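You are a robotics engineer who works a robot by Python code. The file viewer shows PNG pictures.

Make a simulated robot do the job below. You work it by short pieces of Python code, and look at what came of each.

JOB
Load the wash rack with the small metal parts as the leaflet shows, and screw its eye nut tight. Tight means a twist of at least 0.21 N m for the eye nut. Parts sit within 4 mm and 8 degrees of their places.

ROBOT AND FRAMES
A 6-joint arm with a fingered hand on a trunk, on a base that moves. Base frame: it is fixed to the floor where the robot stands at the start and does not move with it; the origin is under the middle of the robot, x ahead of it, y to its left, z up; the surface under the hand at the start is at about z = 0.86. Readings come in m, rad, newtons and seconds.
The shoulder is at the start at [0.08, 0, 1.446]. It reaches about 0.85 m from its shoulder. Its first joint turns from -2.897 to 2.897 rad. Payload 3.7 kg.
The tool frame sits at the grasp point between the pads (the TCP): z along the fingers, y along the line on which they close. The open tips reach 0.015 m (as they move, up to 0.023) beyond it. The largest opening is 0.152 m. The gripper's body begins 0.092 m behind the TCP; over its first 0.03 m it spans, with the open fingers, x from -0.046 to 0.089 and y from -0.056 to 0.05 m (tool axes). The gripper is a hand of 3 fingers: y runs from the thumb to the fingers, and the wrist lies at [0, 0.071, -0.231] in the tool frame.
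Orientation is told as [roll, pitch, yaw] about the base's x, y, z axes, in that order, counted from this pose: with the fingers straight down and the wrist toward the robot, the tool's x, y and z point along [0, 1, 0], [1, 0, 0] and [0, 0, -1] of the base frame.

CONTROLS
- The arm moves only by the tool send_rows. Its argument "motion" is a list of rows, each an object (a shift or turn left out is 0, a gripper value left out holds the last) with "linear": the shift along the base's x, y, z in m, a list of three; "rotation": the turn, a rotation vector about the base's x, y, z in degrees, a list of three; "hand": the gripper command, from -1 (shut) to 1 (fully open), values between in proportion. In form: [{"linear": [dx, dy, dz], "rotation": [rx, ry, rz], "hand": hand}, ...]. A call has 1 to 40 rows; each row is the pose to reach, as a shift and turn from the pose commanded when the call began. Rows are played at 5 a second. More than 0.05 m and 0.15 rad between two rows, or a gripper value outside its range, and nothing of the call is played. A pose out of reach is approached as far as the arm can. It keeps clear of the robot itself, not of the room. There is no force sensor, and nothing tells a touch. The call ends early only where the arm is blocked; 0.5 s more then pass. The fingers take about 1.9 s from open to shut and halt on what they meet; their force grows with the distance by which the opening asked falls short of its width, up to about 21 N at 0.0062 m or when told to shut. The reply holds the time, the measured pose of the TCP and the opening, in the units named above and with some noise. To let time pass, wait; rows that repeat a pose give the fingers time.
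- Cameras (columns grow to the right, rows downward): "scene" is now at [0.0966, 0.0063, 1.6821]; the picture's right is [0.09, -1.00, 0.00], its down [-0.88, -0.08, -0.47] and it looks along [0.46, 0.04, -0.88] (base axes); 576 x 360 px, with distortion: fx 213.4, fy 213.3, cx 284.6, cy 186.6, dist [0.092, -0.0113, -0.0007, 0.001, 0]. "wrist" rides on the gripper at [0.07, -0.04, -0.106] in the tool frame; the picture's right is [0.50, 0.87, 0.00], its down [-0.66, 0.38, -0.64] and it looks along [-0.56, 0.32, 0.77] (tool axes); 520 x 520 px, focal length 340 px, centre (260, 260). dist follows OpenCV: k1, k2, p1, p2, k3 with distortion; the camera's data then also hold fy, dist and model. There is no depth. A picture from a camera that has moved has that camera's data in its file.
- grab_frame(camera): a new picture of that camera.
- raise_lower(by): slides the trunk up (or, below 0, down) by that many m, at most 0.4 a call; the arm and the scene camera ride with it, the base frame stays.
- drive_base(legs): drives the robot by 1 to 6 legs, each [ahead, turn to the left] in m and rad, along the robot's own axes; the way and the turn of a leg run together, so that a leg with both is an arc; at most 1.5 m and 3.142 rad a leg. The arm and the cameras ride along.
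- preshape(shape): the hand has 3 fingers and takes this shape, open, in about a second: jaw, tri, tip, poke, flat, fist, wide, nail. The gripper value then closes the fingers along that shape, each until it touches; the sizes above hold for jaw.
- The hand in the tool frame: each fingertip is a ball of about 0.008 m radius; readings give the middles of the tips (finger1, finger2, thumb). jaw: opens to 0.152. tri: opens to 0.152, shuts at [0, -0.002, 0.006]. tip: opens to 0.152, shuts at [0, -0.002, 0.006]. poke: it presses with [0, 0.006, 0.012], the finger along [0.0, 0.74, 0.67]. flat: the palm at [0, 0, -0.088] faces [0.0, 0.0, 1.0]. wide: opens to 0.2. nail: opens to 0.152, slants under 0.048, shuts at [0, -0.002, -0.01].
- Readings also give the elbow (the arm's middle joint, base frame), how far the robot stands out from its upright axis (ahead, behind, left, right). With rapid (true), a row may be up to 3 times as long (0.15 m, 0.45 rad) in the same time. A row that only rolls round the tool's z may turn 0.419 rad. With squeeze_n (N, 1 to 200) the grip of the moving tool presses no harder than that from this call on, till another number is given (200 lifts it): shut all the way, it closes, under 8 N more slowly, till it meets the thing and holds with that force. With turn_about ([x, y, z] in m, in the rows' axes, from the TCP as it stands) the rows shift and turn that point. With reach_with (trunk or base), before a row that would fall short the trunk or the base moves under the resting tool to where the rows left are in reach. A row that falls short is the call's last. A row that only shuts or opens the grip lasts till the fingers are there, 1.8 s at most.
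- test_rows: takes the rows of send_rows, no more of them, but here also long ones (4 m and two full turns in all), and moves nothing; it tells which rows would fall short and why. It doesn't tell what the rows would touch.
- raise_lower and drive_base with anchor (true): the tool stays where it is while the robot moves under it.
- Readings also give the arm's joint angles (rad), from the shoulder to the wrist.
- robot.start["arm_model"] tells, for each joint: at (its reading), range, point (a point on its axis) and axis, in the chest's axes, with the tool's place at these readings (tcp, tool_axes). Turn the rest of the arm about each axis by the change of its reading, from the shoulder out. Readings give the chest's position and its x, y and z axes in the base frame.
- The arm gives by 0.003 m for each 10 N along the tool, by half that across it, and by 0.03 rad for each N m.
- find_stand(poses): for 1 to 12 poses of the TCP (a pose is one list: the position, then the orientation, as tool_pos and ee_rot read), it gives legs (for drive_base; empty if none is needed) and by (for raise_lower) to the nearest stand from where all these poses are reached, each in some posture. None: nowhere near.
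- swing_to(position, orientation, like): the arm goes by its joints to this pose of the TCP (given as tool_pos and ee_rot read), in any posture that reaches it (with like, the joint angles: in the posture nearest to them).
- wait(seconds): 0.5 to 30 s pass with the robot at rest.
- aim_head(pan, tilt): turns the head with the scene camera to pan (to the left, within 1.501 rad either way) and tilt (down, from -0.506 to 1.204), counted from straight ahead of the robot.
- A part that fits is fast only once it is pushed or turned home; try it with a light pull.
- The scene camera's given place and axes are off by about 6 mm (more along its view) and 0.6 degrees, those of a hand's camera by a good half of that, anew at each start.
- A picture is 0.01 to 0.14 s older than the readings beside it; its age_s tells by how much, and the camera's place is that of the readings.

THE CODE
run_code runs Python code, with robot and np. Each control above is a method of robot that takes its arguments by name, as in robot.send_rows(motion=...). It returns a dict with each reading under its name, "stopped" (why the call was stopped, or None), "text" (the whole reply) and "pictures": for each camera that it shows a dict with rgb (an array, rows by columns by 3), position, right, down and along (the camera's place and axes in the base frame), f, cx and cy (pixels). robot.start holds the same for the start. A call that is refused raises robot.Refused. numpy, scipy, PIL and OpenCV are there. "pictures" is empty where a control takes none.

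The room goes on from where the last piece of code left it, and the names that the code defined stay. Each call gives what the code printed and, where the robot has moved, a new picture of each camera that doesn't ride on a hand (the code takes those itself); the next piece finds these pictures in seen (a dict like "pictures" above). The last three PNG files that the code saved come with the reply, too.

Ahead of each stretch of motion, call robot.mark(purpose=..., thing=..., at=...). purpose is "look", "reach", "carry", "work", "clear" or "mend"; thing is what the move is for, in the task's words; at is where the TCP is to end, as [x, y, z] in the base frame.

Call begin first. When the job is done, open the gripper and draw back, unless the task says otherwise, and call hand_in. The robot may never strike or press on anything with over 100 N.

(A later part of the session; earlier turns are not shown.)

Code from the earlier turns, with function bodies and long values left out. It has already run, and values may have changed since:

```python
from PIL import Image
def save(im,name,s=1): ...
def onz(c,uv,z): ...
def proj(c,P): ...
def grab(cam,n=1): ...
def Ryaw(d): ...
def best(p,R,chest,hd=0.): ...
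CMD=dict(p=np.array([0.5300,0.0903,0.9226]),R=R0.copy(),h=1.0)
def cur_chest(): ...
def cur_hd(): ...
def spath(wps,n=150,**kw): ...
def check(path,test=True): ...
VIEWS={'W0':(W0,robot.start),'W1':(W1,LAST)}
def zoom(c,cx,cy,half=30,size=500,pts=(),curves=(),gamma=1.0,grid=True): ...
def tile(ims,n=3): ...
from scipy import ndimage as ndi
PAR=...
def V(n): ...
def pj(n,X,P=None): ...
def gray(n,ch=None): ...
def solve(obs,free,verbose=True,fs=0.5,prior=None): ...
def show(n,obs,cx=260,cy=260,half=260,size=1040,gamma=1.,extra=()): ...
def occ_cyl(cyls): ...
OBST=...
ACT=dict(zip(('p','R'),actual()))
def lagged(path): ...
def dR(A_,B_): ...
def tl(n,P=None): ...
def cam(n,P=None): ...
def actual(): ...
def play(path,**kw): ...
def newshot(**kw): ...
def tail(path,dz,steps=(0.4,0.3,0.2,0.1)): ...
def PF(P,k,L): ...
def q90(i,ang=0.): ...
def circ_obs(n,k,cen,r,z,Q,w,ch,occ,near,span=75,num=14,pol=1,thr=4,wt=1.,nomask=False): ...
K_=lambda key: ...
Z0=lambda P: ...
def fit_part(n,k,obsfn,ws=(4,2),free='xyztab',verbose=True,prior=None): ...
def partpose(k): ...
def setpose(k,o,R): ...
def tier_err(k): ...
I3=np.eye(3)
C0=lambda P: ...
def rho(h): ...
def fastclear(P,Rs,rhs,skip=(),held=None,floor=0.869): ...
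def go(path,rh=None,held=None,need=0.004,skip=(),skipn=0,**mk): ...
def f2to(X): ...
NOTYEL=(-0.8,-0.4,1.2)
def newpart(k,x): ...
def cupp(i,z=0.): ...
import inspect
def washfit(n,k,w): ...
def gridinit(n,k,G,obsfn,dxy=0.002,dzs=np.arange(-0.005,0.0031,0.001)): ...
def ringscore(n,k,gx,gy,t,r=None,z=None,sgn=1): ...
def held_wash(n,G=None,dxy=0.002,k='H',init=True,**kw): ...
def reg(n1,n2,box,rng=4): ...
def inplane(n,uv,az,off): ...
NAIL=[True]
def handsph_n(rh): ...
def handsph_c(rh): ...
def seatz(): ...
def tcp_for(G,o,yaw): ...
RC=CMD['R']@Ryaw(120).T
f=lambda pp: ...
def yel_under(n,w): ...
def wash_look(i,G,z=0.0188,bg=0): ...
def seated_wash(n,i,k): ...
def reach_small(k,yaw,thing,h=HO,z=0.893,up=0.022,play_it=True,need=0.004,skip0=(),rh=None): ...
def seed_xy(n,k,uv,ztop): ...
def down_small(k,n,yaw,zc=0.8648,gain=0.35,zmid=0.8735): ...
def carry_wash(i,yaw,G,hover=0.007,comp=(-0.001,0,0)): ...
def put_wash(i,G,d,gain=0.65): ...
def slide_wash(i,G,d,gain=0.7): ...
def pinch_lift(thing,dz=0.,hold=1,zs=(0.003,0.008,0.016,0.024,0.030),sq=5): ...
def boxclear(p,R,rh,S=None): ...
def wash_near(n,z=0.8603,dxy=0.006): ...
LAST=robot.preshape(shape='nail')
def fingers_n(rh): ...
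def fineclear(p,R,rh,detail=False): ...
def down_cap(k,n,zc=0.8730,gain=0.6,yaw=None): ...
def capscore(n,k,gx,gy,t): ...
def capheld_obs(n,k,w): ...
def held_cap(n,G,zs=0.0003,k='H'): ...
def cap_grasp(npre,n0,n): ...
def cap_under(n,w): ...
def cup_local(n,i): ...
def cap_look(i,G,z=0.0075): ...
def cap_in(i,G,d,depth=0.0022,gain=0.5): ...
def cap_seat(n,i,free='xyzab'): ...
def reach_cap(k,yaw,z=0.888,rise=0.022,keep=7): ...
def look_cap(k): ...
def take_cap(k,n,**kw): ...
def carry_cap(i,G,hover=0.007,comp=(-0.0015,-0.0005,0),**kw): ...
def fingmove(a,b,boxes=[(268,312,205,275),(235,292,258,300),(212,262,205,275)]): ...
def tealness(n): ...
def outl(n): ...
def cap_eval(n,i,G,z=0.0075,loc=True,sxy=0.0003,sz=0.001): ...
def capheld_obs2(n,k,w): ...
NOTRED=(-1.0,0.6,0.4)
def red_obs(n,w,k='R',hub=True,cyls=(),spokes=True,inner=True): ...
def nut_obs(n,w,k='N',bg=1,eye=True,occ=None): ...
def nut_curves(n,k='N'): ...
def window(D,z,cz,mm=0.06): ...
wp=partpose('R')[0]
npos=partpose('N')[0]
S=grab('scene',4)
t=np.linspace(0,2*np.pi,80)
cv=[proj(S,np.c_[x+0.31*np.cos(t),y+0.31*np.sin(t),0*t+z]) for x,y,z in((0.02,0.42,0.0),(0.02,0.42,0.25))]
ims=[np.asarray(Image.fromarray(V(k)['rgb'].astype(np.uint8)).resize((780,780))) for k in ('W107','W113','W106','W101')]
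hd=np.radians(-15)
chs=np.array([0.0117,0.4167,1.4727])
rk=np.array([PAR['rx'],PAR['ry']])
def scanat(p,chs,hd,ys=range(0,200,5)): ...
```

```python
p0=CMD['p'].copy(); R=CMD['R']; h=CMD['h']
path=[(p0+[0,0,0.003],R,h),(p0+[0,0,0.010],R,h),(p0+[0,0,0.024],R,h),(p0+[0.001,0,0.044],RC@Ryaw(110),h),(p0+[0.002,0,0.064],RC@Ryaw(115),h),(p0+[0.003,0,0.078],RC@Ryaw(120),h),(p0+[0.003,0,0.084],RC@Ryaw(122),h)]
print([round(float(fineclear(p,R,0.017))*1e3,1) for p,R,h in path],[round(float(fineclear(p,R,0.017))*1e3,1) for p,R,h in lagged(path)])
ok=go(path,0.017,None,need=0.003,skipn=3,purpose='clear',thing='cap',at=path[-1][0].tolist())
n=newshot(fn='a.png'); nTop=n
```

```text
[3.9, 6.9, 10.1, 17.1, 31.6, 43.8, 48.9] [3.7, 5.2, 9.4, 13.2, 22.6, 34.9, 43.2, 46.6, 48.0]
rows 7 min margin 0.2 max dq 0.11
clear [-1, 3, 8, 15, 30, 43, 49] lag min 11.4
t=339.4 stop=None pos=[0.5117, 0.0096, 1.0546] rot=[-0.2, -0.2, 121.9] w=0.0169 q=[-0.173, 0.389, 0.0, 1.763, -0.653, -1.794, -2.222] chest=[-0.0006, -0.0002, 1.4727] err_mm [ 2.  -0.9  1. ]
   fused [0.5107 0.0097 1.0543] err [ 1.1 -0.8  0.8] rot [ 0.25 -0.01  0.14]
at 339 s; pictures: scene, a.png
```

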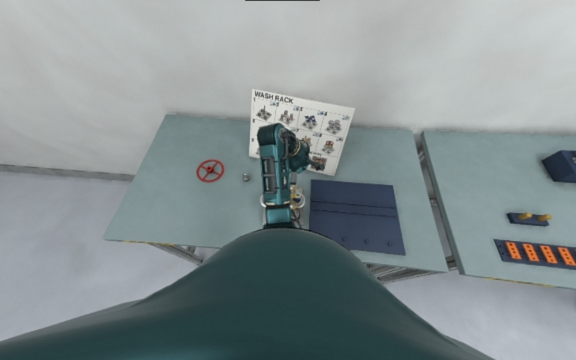

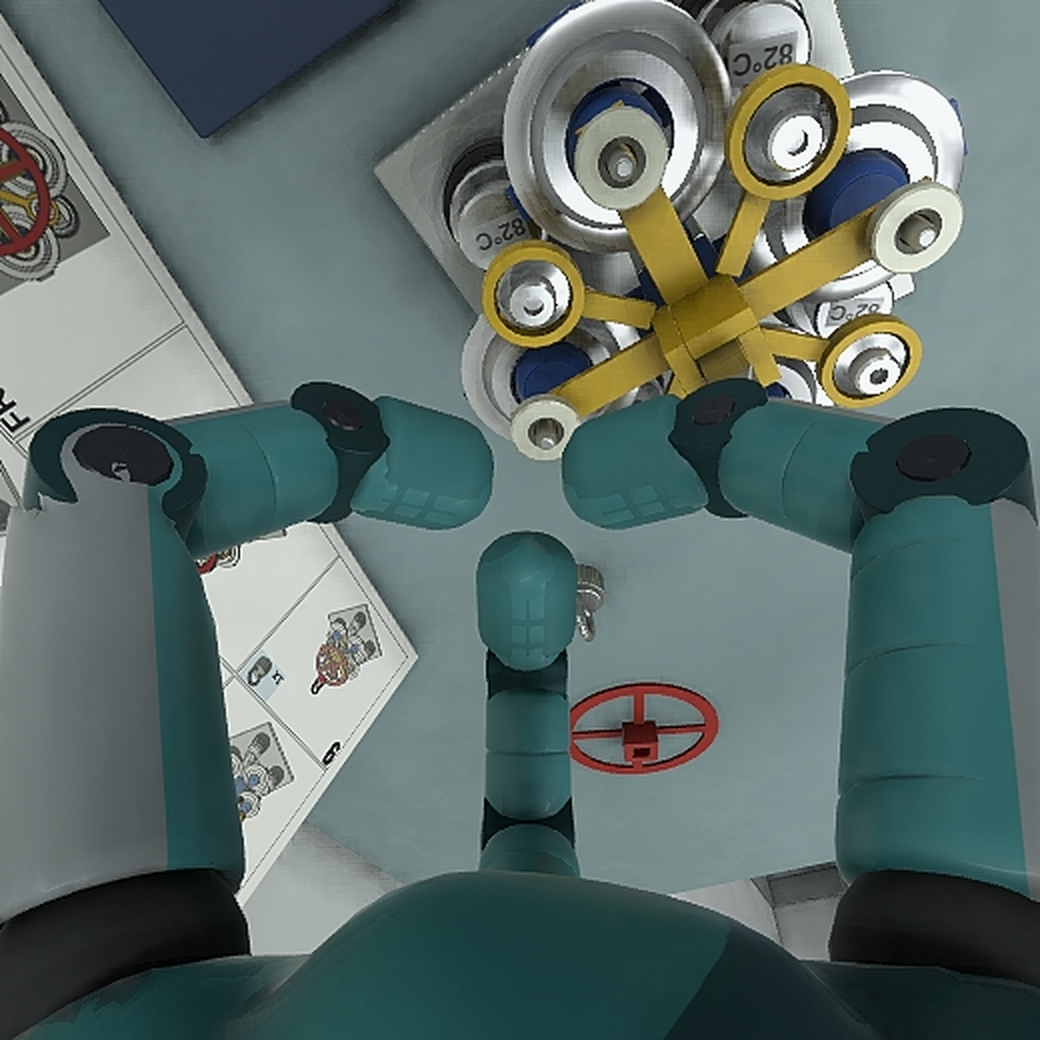

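```python
newpart('H',[0,0,0.5]); Ysave=partpose('Y')
O=fit_part(n,'Y',cap_under,ws=(3,2),free='xyztab',prior={'Yz':(0.9582,0.0005)}); tier_err('Y'); Ynow=partpose('Y')
def capseen(n,k,w): return [circ_obs(n,k,C0,K_('co'),K_('cH'),I3,w,None,None,0,170,16,1,thr=3),circ_obs(n,k,C0,K_('cn'),lambda P:P['cH']-0.0008,I3,min(w,2),None,None,0,70,10,0,thr=4,wt=.5),circ_obs(n,k,C0,K_('cR'),K_('cz0'),I3,min(w,2),None,None,0,75,16,-1,thr=4)]
ims=[]
for i in (1,2,3):
    k=f'K{i}'; newpart(k,cupp(i,0.0048)); OO=fit_part(n,k,lambda n,w:capseen(n,k,w),ws=(2.5,2),free='xyzab',verbose=False,prior={k+'x':(PAR[k+'x'],0.0005),k+'y':(PAR[k+'y'],0.0005)})
    print(k,((partpose(k)[0]-cupp(i,0.003))*1e3).round(1),np.degrees([PAR[k+'a'],PAR[k+'b']]).round(1)); uv=pj(n,[cupp(i,0.008)])[0]; ims.append(show(n,OO,uv[0],uv[1],38,500))
for v,i in (('W154',0),('W154',2),('W144',1)):
    uv=pj(v,[cupp(i,0.008)])[0]; ims.append(zoom(V(v),uv[0],uv[1],60 if i==2 else 38,500))
save(tile(ims,3),'b.png')
```

```text
n 157 med|r| 0.1 out 0.03 Yx=0.4640(0.1) Yy=0.0454(0.2) Yz=0.9577(0.3) Yt=-1.4819(1.8) Ya=-0.0017(3.2) Yb=0.0006(3.8)
Y offset mm [-0.32 -0.3 ] z 0.9577 yaw 0.07 tilt [-0.1   0.04]
K1 [-0.   0.1  2. ] [1.2 0.8]
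K2 [0.1 0.2 1.3] [1.  0.5]
K3 [ 0.1 -0.1  0. ] [-1.4  0.4]
at 339 s; pictures: b.png
```

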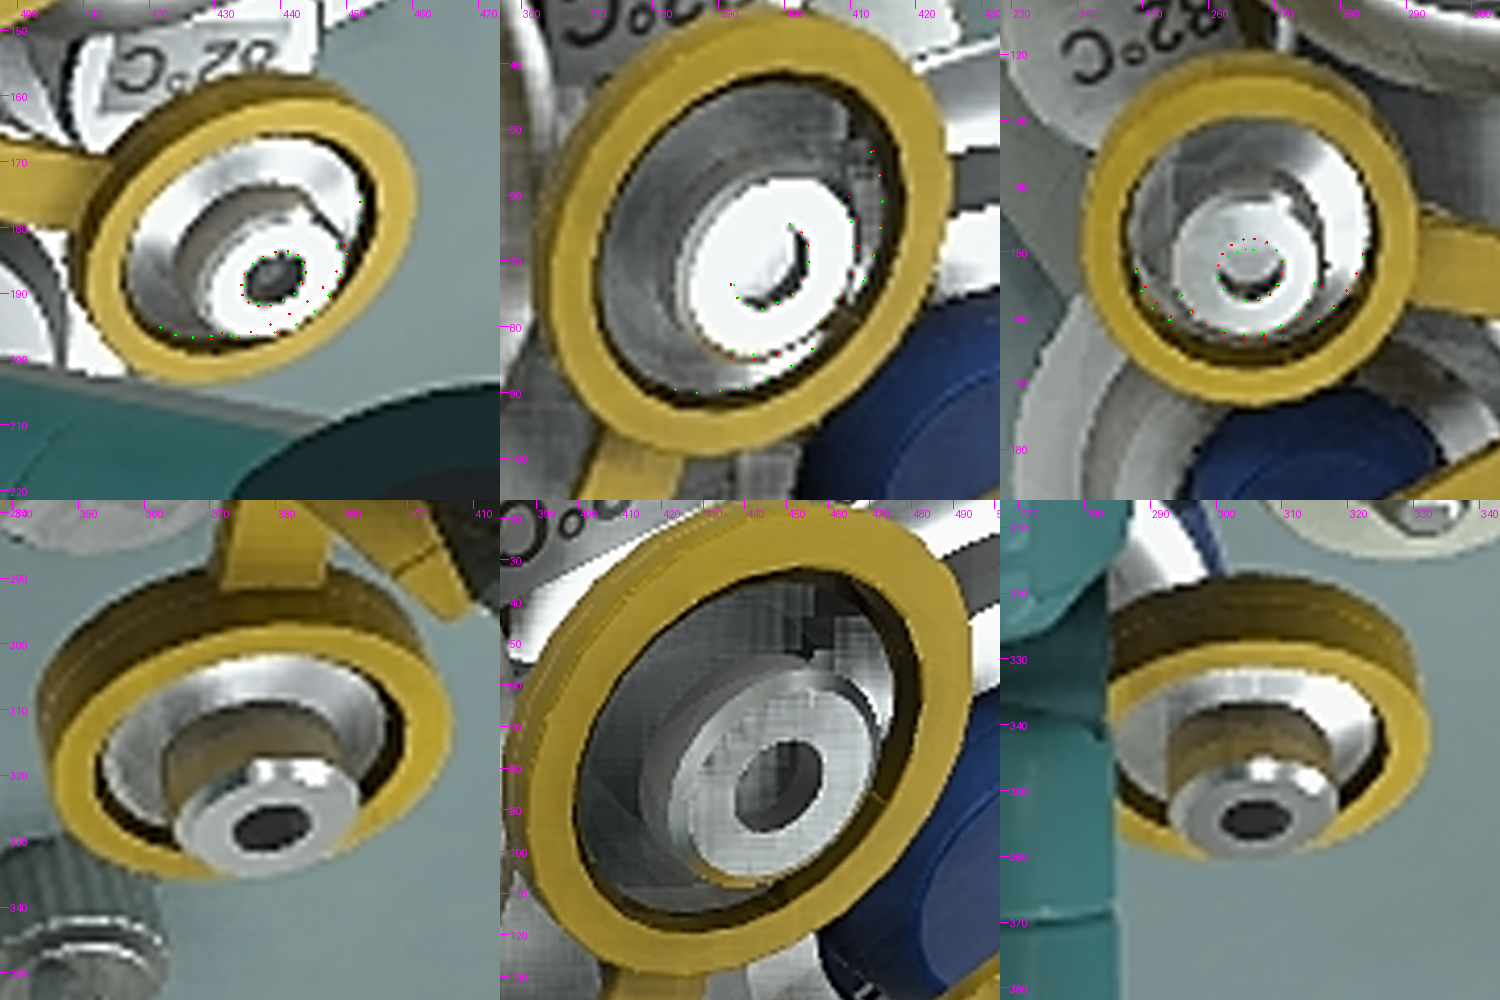

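```python
def capcup(v,i):
    newpart('U',cupp(i)); c=cupp(i); oc=occ_cyl([(c[0],c[1],0.0075,c[2]+0.004,c[2]+0.016)])
    ob=lambda n,w:[circ_obs(n,'U',C0,K_('YcR'),K_('Ych'),I3,w,NOTYEL,oc,0,85,20,1),circ_obs(n,'U',C0,K_('Yci'),K_('Ych'),I3,w,NOTYEL,None,1,60,14,-1),circ_obs(n,'U',C0,K_('Yci'),K_('Ych'),I3,w,None,oc,0,100,20,1,thr=3)]
    O=fit_part(v,'U',ob,ws=(2.5,1.5),free='xy',verbose=False); u=partpose('U')[0]; bestv=None
    g=ndi.gaussian_filter(gray(v,None),0.7); gy,gx=np.gradient(g); t=np.linspace(0,2*np.pi,30,endpoint=False)
    for z in np.arange(0.001,0.008,0.00025):
        for dx in(-0.0006,0,0.0006):
            for dy in(-0.0006,0,0.0006):
                newpart('T',u+[dx,dy,z]); s=ringscore(v,'T',gx,gy,t,PAR['co'],PAR['cH'])
                if bestv is None or s>bestv[0]: bestv=(s,dx,dy,z)
    newpart('T',u+bestv[1:]); O2=fit_part(v,'T',lambda n,w:[circ_obs(n,'T',C0,K_('co'),K_('cH'),I3,w,None,None,0,170,18,1,thr=2.5)],ws=(1.5,1.5),free='xy',verbose=False)
    top=PF(PAR,'T',[[0,0,PAR['cH']]])[0]-u; o=cam(v)[0]-u; dv=(top-o)/np.linalg.norm(top-o); return top,dv,len(O2[0]['t']),bestv[0]
for i,vs in {0:['W142','W143','W145','W150','W152','W154'],1:['W142','W143','W145','W155'],2:['W150','W152','W154','W155'],3:['W154','W155']}.items():
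    A=np.diag([1/0.0005**2]*2+[0]); b=np.zeros(3); L=[]
    for v in vs:
        try: top,dv,m,s=capcup(v,i)
        except Exception as e: continue
        if m>=9: M=(np.eye(3)-np.outer(dv,dv))/0.0003**2; A=A+M; b+=M@top; L.append((v,round(float((top[2]-top[:2]@dv[:2]/(dv[:2]@dv[:2])*dv[2])*1e3),1),int(np.degrees(np.arccos(-dv[2])))))
    print(i,'top of cap rel tier bottom mm',(np.linalg.solve(A,b)*1e3).round(1) if L else None,L)
```

```text
0 top of cap rel tier bottom mm [ 0.   0.2 14.1] [('W142', 14.2, 59), ('W143', 14.1, 59), ('W145', 14.1, 60), ('W150', 14.4, 52), ('W152', 14.4, 53), ('W154', 14.4, 54)]
1 top of cap rel tier bottom mm [-0. -0. 14.] [('W142', 14.1, 54), ('W143', 14.0, 55), ('W145', 14.0, 56), ('W155', 13.9, 38)]
2 top of cap rel tier bottom mm [ 0.1 -0.  13.6] [('W150', 13.6, 27), ('W152', 13.6, 28), ('W154', 13.6, 29), ('W155', 13.3, 22)]
3 top of cap rel tier bottom mm [0.4 0.6 8.7] [('W154', 8.8, 36), ('W155', 12.5, 23)]
at 339 s; pictures: none, as the robot has not moved
```

```python
setpose('Y',Ysave[0],Ynow[1])
def drive(legs,**kw):
    global LAST
    c0,h0=cur_chest(),cur_hd(); b0=np.array(LAST['robot x, y, heading']); r=robot.drive_base(legs=legs,**kw); LAST=r
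    c1,h1=cur_chest(),cur_hd(); Q=q90(0,h1-h0)
    if not kw.get('anchor'): CMD['p']=c1+Q@(CMD['p']-c0); CMD['R']=Q@CMD['R']
    p,R=actual(); ACT.update(p=p,R=R); print(r['text']); print('fused',p,'err',((p-CMD['p'])*1e3).round(1),'rot',np.degrees(dR(R,CMD['R'])).round(2)); return r
x0,y0,h0=LAST['robot x, y, heading']; tx,ty,th=0.0117,0.4167,np.radians(-15); a=np.arctan2(ty-y0,tx-x0)
legs=[[0.0,float(a-h0)],[float(np.hypot(tx-x0,ty-y0)),0.0],[0.0,float(th-a)]]; print(legs)
robot.mark(purpose='reach',thing='red wheel',at=[PAR['Rx'],PAR['Ry'],0.878])
r=drive(legs)
n=newshot(fn='a.png')
```

```text
[[0.0, 1.5373573973917671], [0.4172933021269333, 0.0], [0.0, -1.8021567851909164]]
time_s: 349.9
tool_pos: [0.5152, 0.2892, 1.0541]
ee_rot: [-0.003, -0.003, 1.862]
gripper_width: 0.0169
shape: nail
fingertips: [[0.0136, 0.0079, -0.0095], [-0.0141, 0.0081, -0.0095], [0.0001, -0.0174, -0.0096]]
joint angles: [-0.173, 0.391, 0.0, 1.759, -0.653, -1.792, -2.22]
elbow: [0.2563, 0.3788, 1.1701]
trunk travel left (down, up): [-0.834, 0.006]
robot x, y, heading: [0.0133, 0.4104, -0.266]
stands out: [0.563, 0.268, 0.304, 0.304]
chest position: [0.0177, 0.4132, 1.4732]
chest axes: [[0.9653, -0.2612, -0.0001], [0.2612, 0.9653, 0.0002], [0.0, -0.0002, 1.0]]
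head pan, tilt: [0.093, 1.086]
fused [0.5146 0.2895 1.0543] err [ 1.6 -0.8  0.3] rot [ 0.23 -0.07  0.05]
at 350 s; pictures: scene, a.png
```

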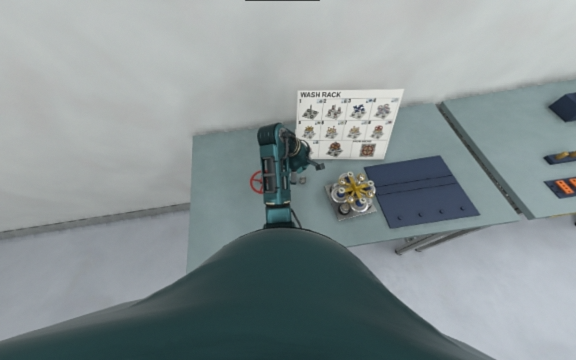

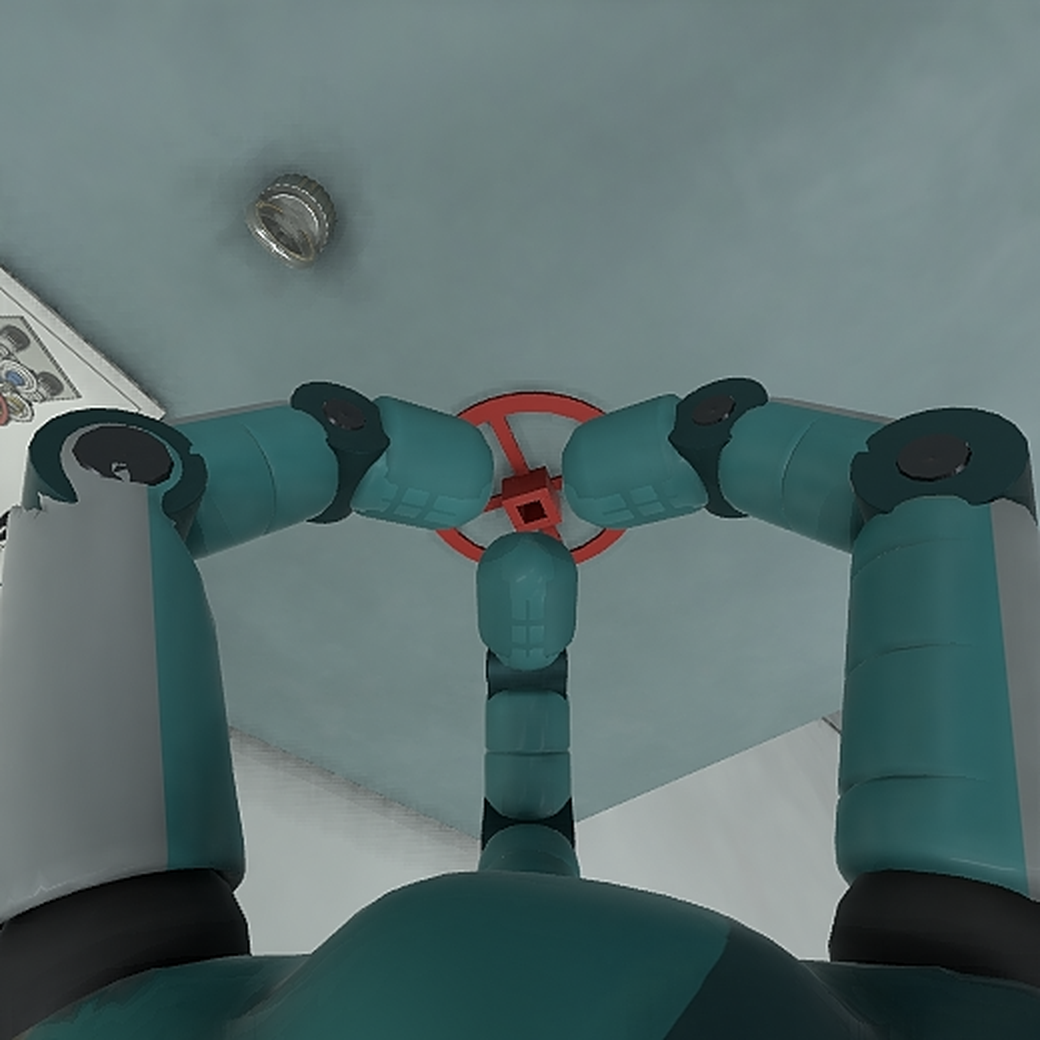

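```python
R_old=partpose('R'); N_old=partpose('N')
seed_xy(n,'R',(265.5,255.5),0.8808)
O=fit_part(n,'R',lambda n,w:red_obs(n,w),ws=(4,3,2),free='xyt')
print('wheel shift mm',((partpose('R')[0]-R_old[0])*1e3).round(1),np.degrees(PAR['Rt']))
O2=fit_part(n,'N',lambda n,w:nut_obs(n,w),ws=(6,4,2),free='xy'); print('nut shift',((partpose('N')[0]-N_old[0])*1e3).round(1))
save(tile([show(n,O,265,245,60,700),zoom(V(n),146,110,35,700,curves=nut_curves(n))],2),'b.png')
ch,hd=cur_chest(),cur_hd(); print(ch,np.degrees(hd))
print('wheel',scanat([PAR['Rx'],PAR['Ry'],0.878],ch,hd)); print('nut',scanat([PAR['Nx'],PAR['Ny'],0.877],ch,hd)); print('rack hover',scanat([*rk,1.06],ch,hd)); print('stud',scanat([*rk,1.028],ch,hd))
```

```text
n 108 med|r| 0.12 out 0.0 Rx=0.6142(0.1) Ry=0.4039(0.1) Rt=1.1745(7.4)
wheel shift mm [-0.7  0.3  0. ] 67.29655919642533
n 32 med|r| 0.2 out 0.09 Nx=0.5843(0.2) Ny=0.2277(0.2)
nut shift [-0.7 -0.6  0. ]
[0.0177 0.4132 1.4732] -15.14104890095899
wheel 130:0.17 135:0.26 140:0.32 145:0.37 150:0.42 155:0.45 160:0.48 165:0.36 170:0.21 175:0.06
nut 105:0.10 110:0.21 115:0.29 120:0.35 125:0.40 130:0.44 135:0.47 140:0.50 145:0.36 150:0.21 155:0.06
rack hover 40:0.05 45:0.09 50:0.13 55:0.17 60:0.21 65:0.25 70:0.29 75:0.32 80:0.36 85:0.40 90:0.43 95:0.46 100:0.49 105:0.41 110:0.33 115:0.24 120:0.16 125:0.07
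stud 25:0.04 30:0.06 35:0.10 40:0.13 45:0.17 50:0.21 55:0.25 60:0.29 65:0.33 70:0.37 75:0.41 80:0.45 85:0.48 90:0.52 95:0.56 100:0.54 105:0.45 110:0.36 115:0.27 120:0.18 125:0.09
at 350 s; pictures: b.png
```

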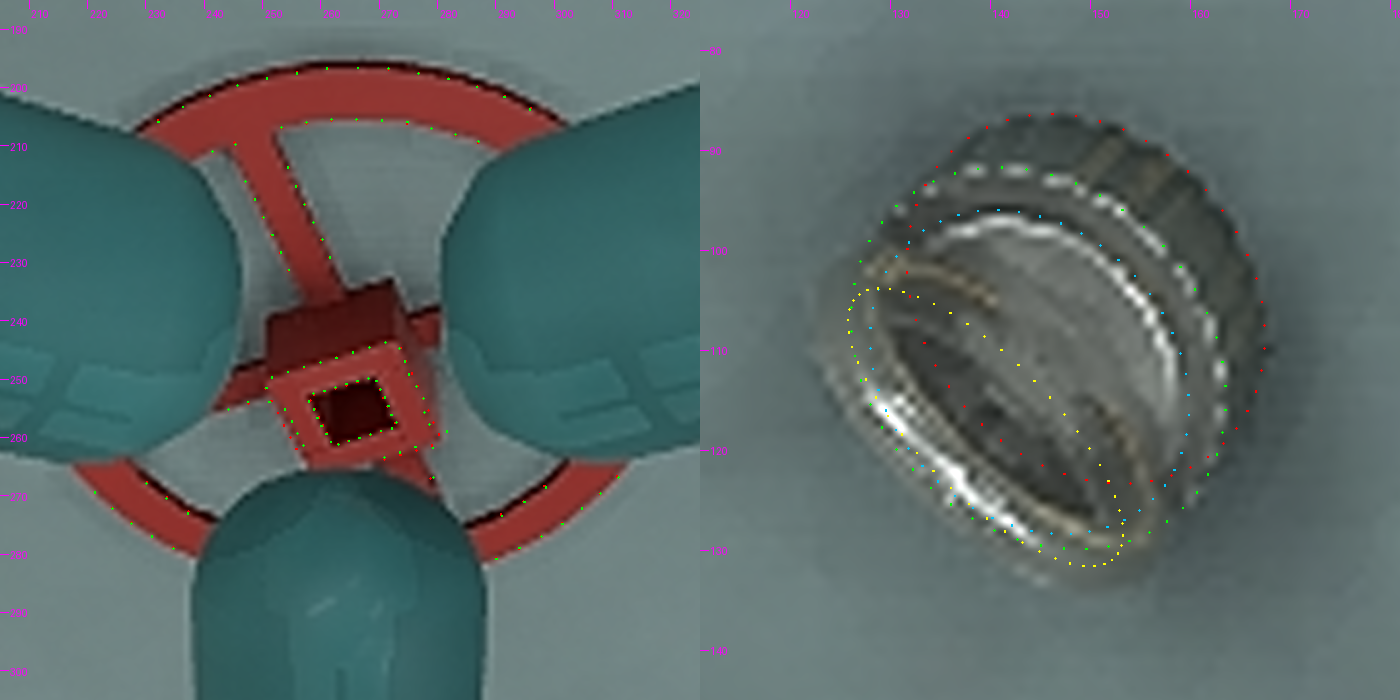

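```python
OBST['wheel']=[(PAR['Rx'],PAR['Ry'],0.063,0.86,0.864),(PAR['Rx'],PAR['Ry'],0.0185,0.86,0.881)]; OBST['nut']=[(PAR['Nx'],PAR['Ny'],0.015,0.86,0.907)]
yw=np.degrees(PAR['Rt'])+90.1; pe=np.array([PAR['Rx']-0.001,PAR['Ry']+0.0004,0.908]); Re=RC@Ryaw(yw); hj=-0.42
robot.mark(purpose='reach',thing='red wheel',at=[PAR['Rx'],PAR['Ry'],0.881])
LAST=robot.preshape(shape='jaw'); NAIL[0]=False; CMD['h']=hj
p0=CMD['p']; path=tail(spath([(p0+(pe-p0)*[0.55,0.55,0.3],RC@Ryaw(135),hj),(pe+[-0.005,-0.006,0.04],RC@Ryaw(yw-2),hj),(pe+[0,0,0.006],Re,hj)],v=0.035,w=0.125),0.006,(0.6,0.4))
rh_t=np.minimum([rho(max(hj,1-(i*0.2-0.4)/1.9*2)) for i in range(len(path))],0.084)
cl=fastclear([p for p,R,h in path],[R for p,R,h in path],rh_t); m=check(path,False); print((cl*1e3).round(0))
if cl.min()>0.008 and m>0.05: play(path,squeeze_n=12)
n=newshot(fn='a.png'); O=fit_part(n,'R',lambda n,w:red_obs(n,w),ws=(4,2),free='xyt'); print(np.degrees(PAR['Rt']),LAST['fingertips'])
save(show(n,O,262,230,170,900),'b.png')
```

```text
rows 13 min margin 0.23 max dq 0.13
[209. 197. 179. 164. 151. 144. 127. 140.  46.  27.  20.  17.  15.]
t=354.0 stop=None pos=[0.6151, 0.4042, 0.9078] rot=[-0.2, -0.2, 157.2] w=0.0448 q=[-0.346, 0.513, 0.0, 0.983, -0.384, -0.897, -2.51] chest=[0.0177, 0.4135, 1.4732] err_mm [ 1.9 -0.1 -0.2]
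   fused [0.6143 0.4038 0.9084] err [ 1.1 -0.4  0.4] rot [ 0.36  0.15 -0.04]
n 192 med|r| 0.53 out 0.01 Rx=0.6145(0.1) Ry=0.4036(0.0) Rt=1.1787(2.0)
67.53700866665274 [[0.0259, 0.015, 0.0056], [-0.026, 0.0141, 0.0059], [0.0003, -0.031, 0.006]]
at 354 s; pictures: scene, a.png, b.png
```

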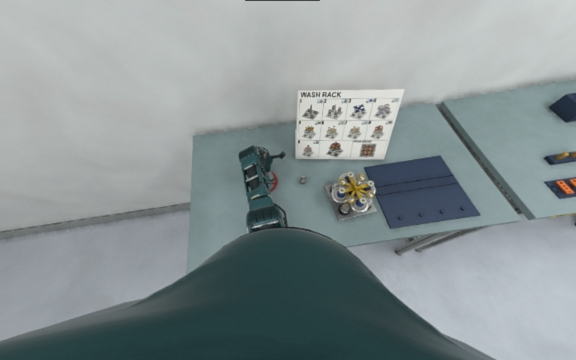

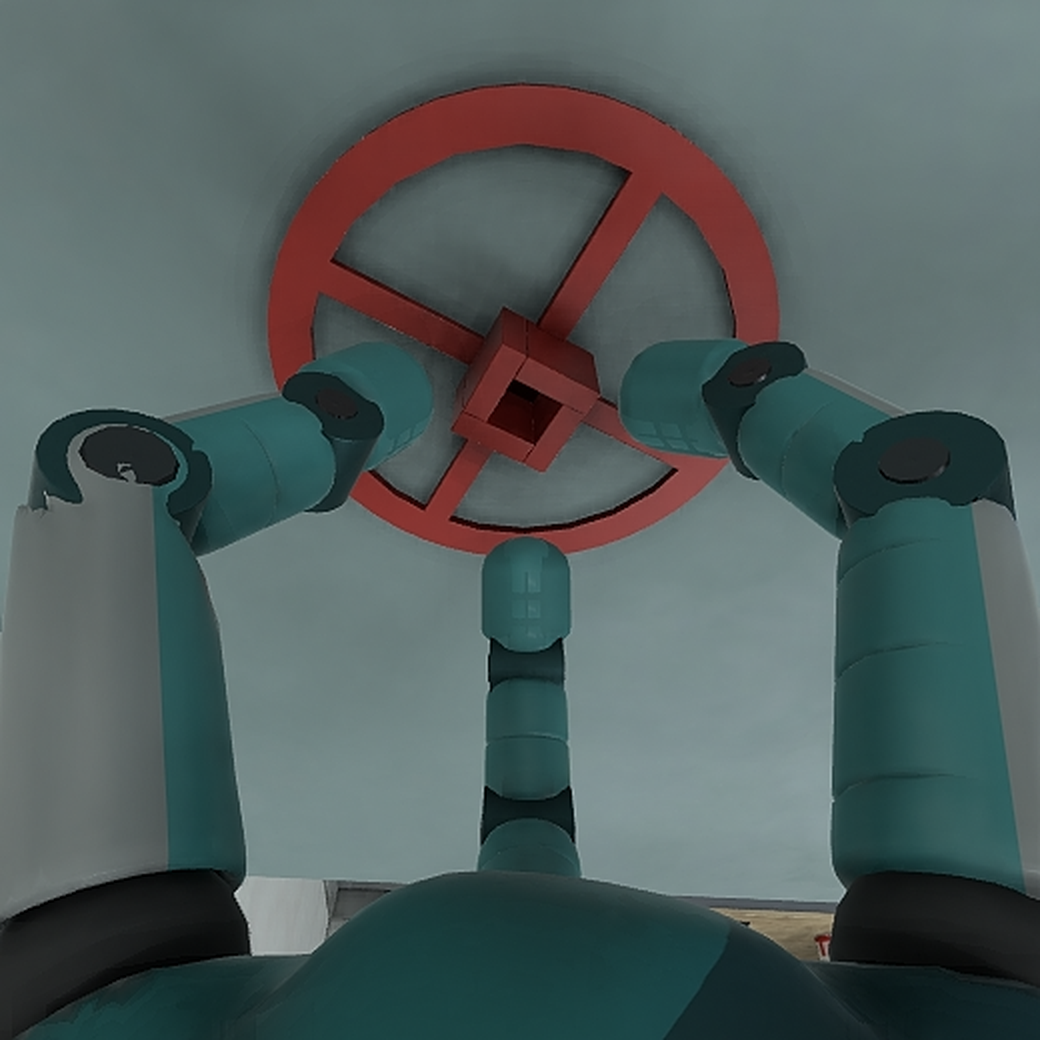

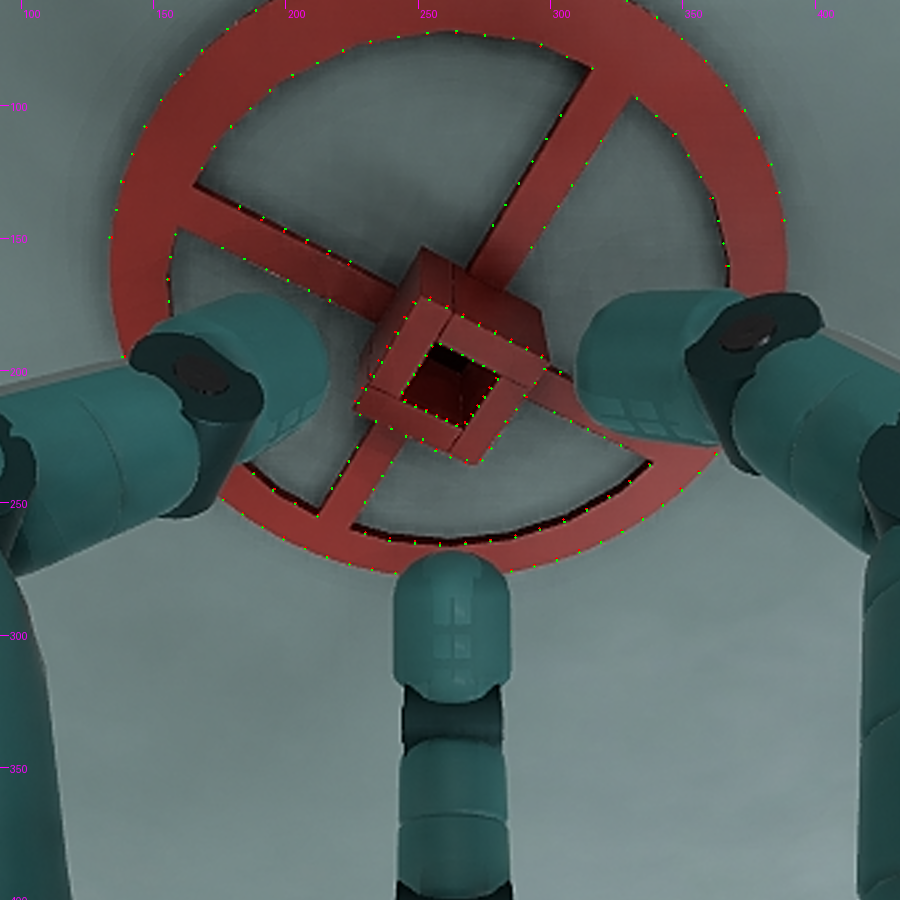

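```python
n=newshot(fn='a.png')
print(LAST['fingertips'], LAST.get('opening'))
O=red_obs(n,3)
import os
print([f for f in os.listdir('.') if f.endswith('.png')])
s=robot.grab_frame(camera='scene')['pictures']['scene']
from PIL import Image
Image.fromarray(s['rgb']).resize((1152,720),Image.LANCZOS).save('b.png')
```

```text
[[0.0259, 0.015, 0.0056], [-0.026, 0.0141, 0.0059], [0.0003, -0.031, 0.006]] None
['a.png', 'c.png', 'b.png']
at 354 s; pictures: a.png, b.png
```

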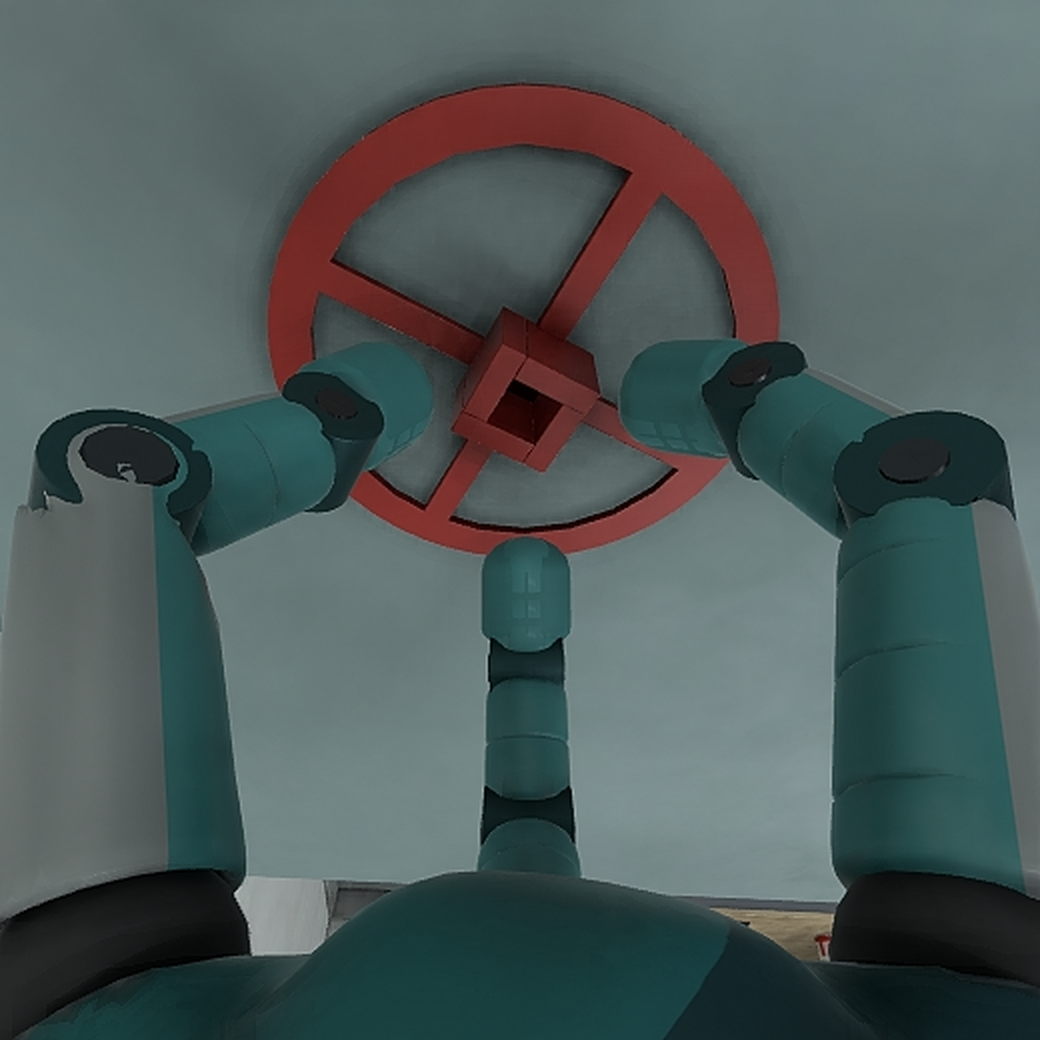

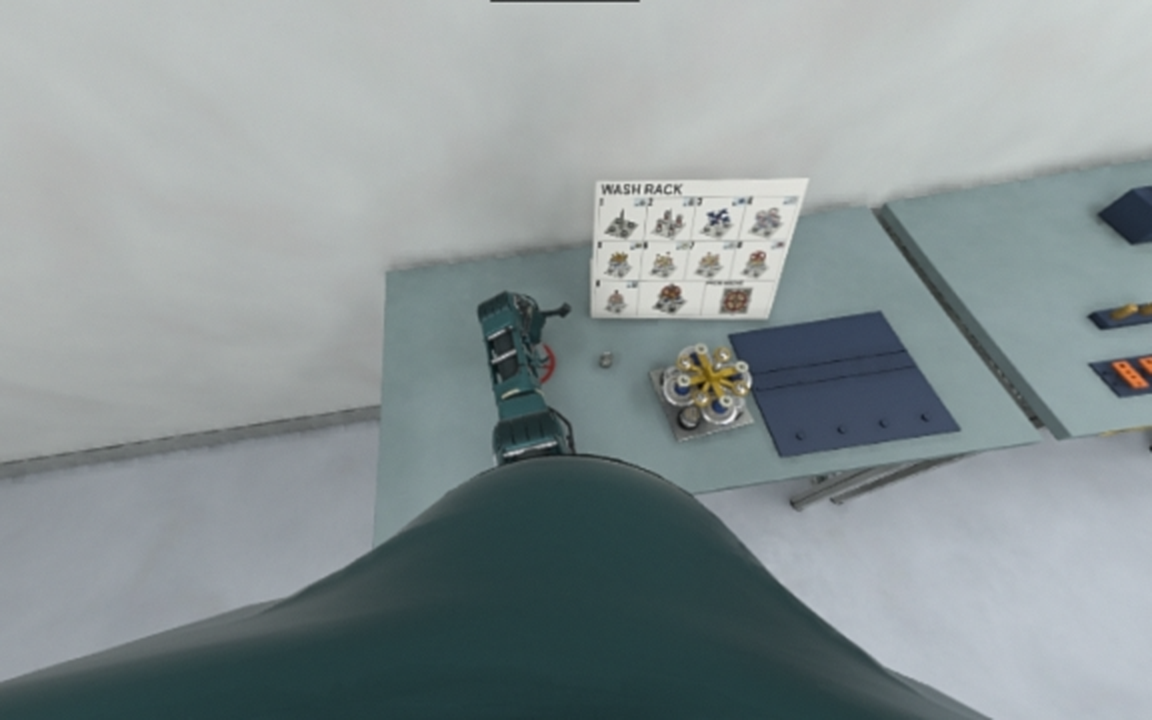

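```python
names=[k for k in VIEWS if k.startswith('W')][-4:]
print(names,[ (tl(k)[0]).round(4) for k in names])
save_=dict(PAR)
for w in (3,2):
    O=red_obs(n,w); r=solve(O,['Rx','Ry','Rt','RR','Rri','Rth','Rhw','Rho','Rhh','Rsw'],verbose=True,fs=0.5)
print({k:round(PAR[k],5) for k in PAR if k.startswith('R')},np.degrees(PAR['Rt']))
save(show(n,O,260,170,140,1000),'a.png')
```

```text
['W155', 'W156', 'W157', 'W158'] [array([0.5107, 0.0097, 1.0543]), array([0.5146, 0.2895, 1.0543]), array([0.6143, 0.4038, 0.9084]), array([0.6143, 0.4038, 0.9084])]
n 192 med|r| 0.2 out 0.03 Rx=0.6011(34.5) Ry=0.4948(234.7) Rt=1.1811(4.7) RR=0.1313(176.3) Rri=0.1098(147.4) Rth=-0.1639(432.4) Rhw=0.0268(36.0) Rho=0.0139(18.6) Rhh=-0.1281(384.3) Rsw=0.0083(11.2)
n 166 med|r| 0.17 out 0.02 Rx=0.5965(36.1) Ry=0.5258(245.4) Rt=1.1819(6.0) RR=0.1546(184.3) Rri=0.1292(154.0) Rth=-0.2208(452.0) Rhw=0.0316(37.6) Rho=0.0163(19.5) Rhh=-0.1787(401.8) Rsw=0.0098(11.7)
{'Ro': 0.02238, 'Ri': 0.01819, 'Rx': 0.59655, 'Ry': 0.52576, 'Rz': 0.86, 'Rt': 1.18189, 'Ra': 0.0, 'Rb': 0.0, 'RR': 0.15456, 'Rri': 0.12916, 'Rth': -0.22079, 'Rhw': 0.03157, 'Rho': 0.01634, 'Rhh': -0.17867, 'Rsw': 0.00978} 67.71717887683461
at 354 s; pictures: a.png
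```

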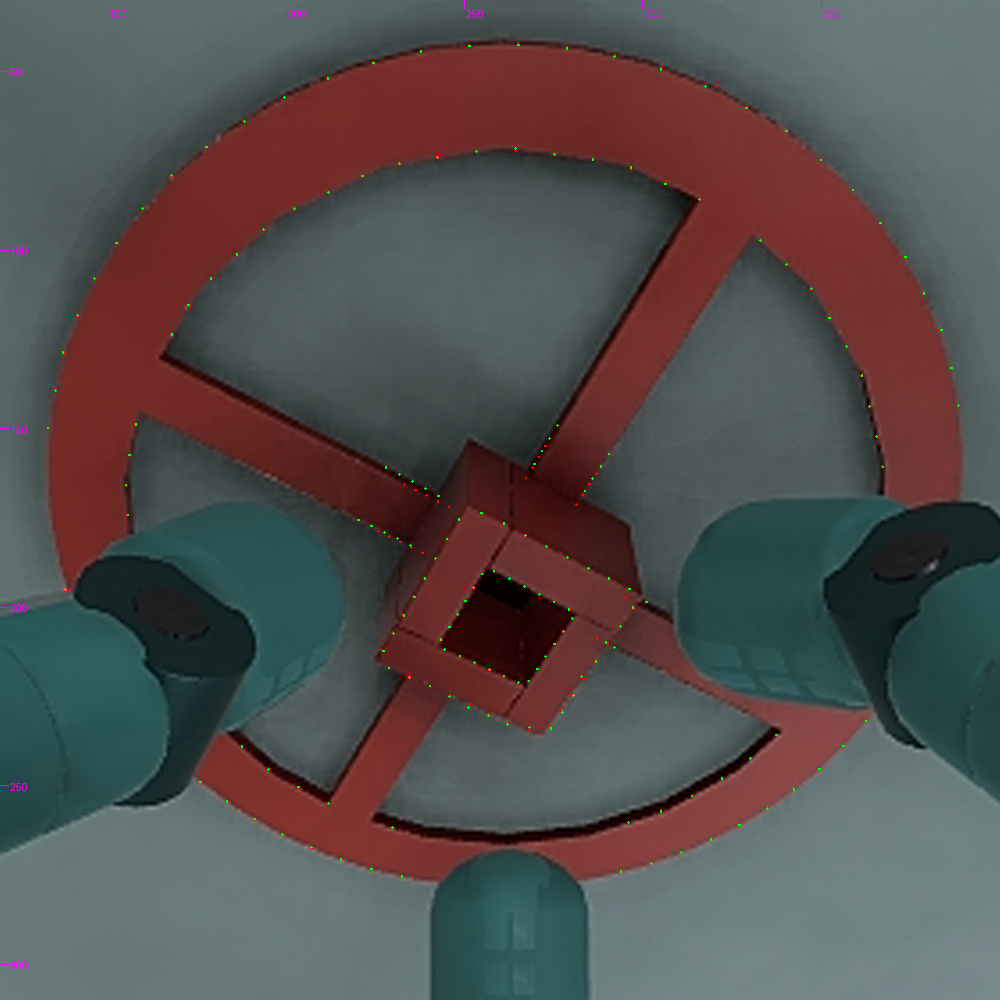

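```python
PAR.update(save_)
print(NOTRED)
```

```text
(-1.0, 0.6, 0.4)
at 354 s; pictures: none, as the robot has not moved
```

```python
def red_all(n,w):
    O=red_obs(n,w)
    c=partpose('R')[0]; oc=occ_cyl([(c[0],c[1],0.019,c[2],c[2]+PAR['Rhh']+0.001)])
    O.append(circ_obs(n,'R',C0,K_('Rri'),Z0,I3,min(w,2),(0,0.6,0.4),oc,0,50,20,-1))
    return O
for w in (3,2):
    O=red_all(n,w); r=solve(O,['Rx','Ry','Rt','RR','Rri','Rth','Rhw','Rho','Rhh','Rsw'],verbose=True,fs=0.5,prior={'Rth':(0.003,0.001)})
print({k:round(PAR[k],5) for k in PAR if k.startswith('R')},np.degrees(PAR['Rt']),tl(n)[0])
print({k:round(PAR[k],5) for k in PAR if k[:2] in('Yh','Bh')})
save(show(n,O,260,170,140,1000),'a.png')
```

```text
n 210 med|r| 0.19 out 0.02 Rx=0.6144(0.0) Ry=0.4044(0.1) Rt=1.1798(2.1) RR=0.0634(0.1) Rri=0.0530(0.1) Rth=0.0027(0.2) Rhw=0.0129(0.1) Rho=0.0067(0.1) Rhh=0.0200(0.2) Rsw=0.0040(0.1)
n 211 med|r| 0.19 out 0.02 Rx=0.6144(0.0) Ry=0.4044(0.1) Rt=1.1797(2.1) RR=0.0634(0.1) Rri=0.0530(0.1) Rth=0.0027(0.2) Rhw=0.0130(0.1) Rho=0.0067(0.1) Rhh=0.0200(0.2) Rsw=0.0040(0.1)
{'Ro': 0.02238, 'Ri': 0.01819, 'Rx': 0.61443, 'Ry': 0.40438, 'Rz': 0.86, 'Rt': 1.17969, 'Ra': 0.0, 'Rb': 0.0, 'RR': 0.0634, 'Rri': 0.05299, 'Rth': 0.00271, 'Rhw': 0.01296, 'Rho': 0.0067, 'Rhh': 0.02002, 'Rsw': 0.00402} 67.59143012992563 [0.6143 0.4038 0.9084]
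{'Bhw': 0.01298, 'Bho': 0.00657, 'Bhh': 0.03435, 'Yhw': 0.01284, 'Yho': 0.00669, 'Yhh': 0.02838}
at 354 s; pictures: a.png
```

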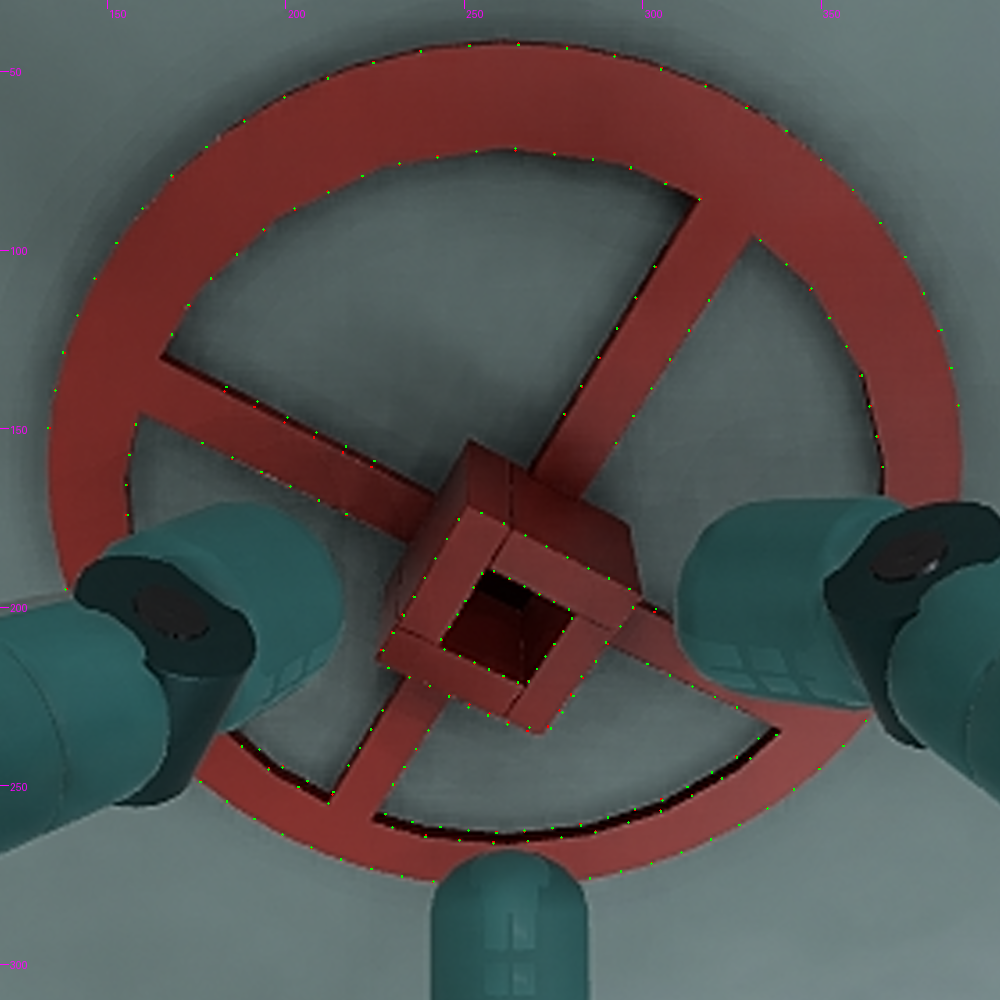

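```python
robot.mark(purpose='reach',thing='red wheel',at=[0.6144,0.4044,0.8805])
p0=CMD['p'].copy(); R0=CMD['R']
d=np.array([0.0,0.0004,0])
pth=[(p0+d*min(1,f*1.5)-[0,0,0.0278*f],R0,CMD['h']) for f in (0.3,0.6,0.8,0.93,1.0)]
play(pth)
n=newshot(); O=fit_part(n,'R',red_obs,free='xyt'); print(tl(n)[0],partpose('R')[0], tl(n)[0]-partpose('R')[0])
save(show(n,O,260,220,200,1000),'a.png')
```

```text
t=355.4 stop=None pos=[0.6142, 0.4039, 0.8812] rot=[-0.2, -0.2, 157.2] w=0.0448 q=[-0.344, 0.545, 0.0, 0.819, -0.433, -0.775, -2.438] chest=[0.0179, 0.4135, 1.4732] err_mm [ 1.  -0.8  1. ]
   fused [0.6138 0.4038 0.8807] err [ 0.6 -0.9  0.5] rot [ 0.38  0.02 51.77]
n 120 med|r| 0.29 out 0.07 Rx=0.6133(0.1) Ry=0.4050(0.1) Rt=1.1625(23.3)
[0.6138 0.4038 0.8807] [0.6133 0.405  0.86  ] [ 0.0005 -0.0012  0.0207]
at 355 s; pictures: scene, a.png
```

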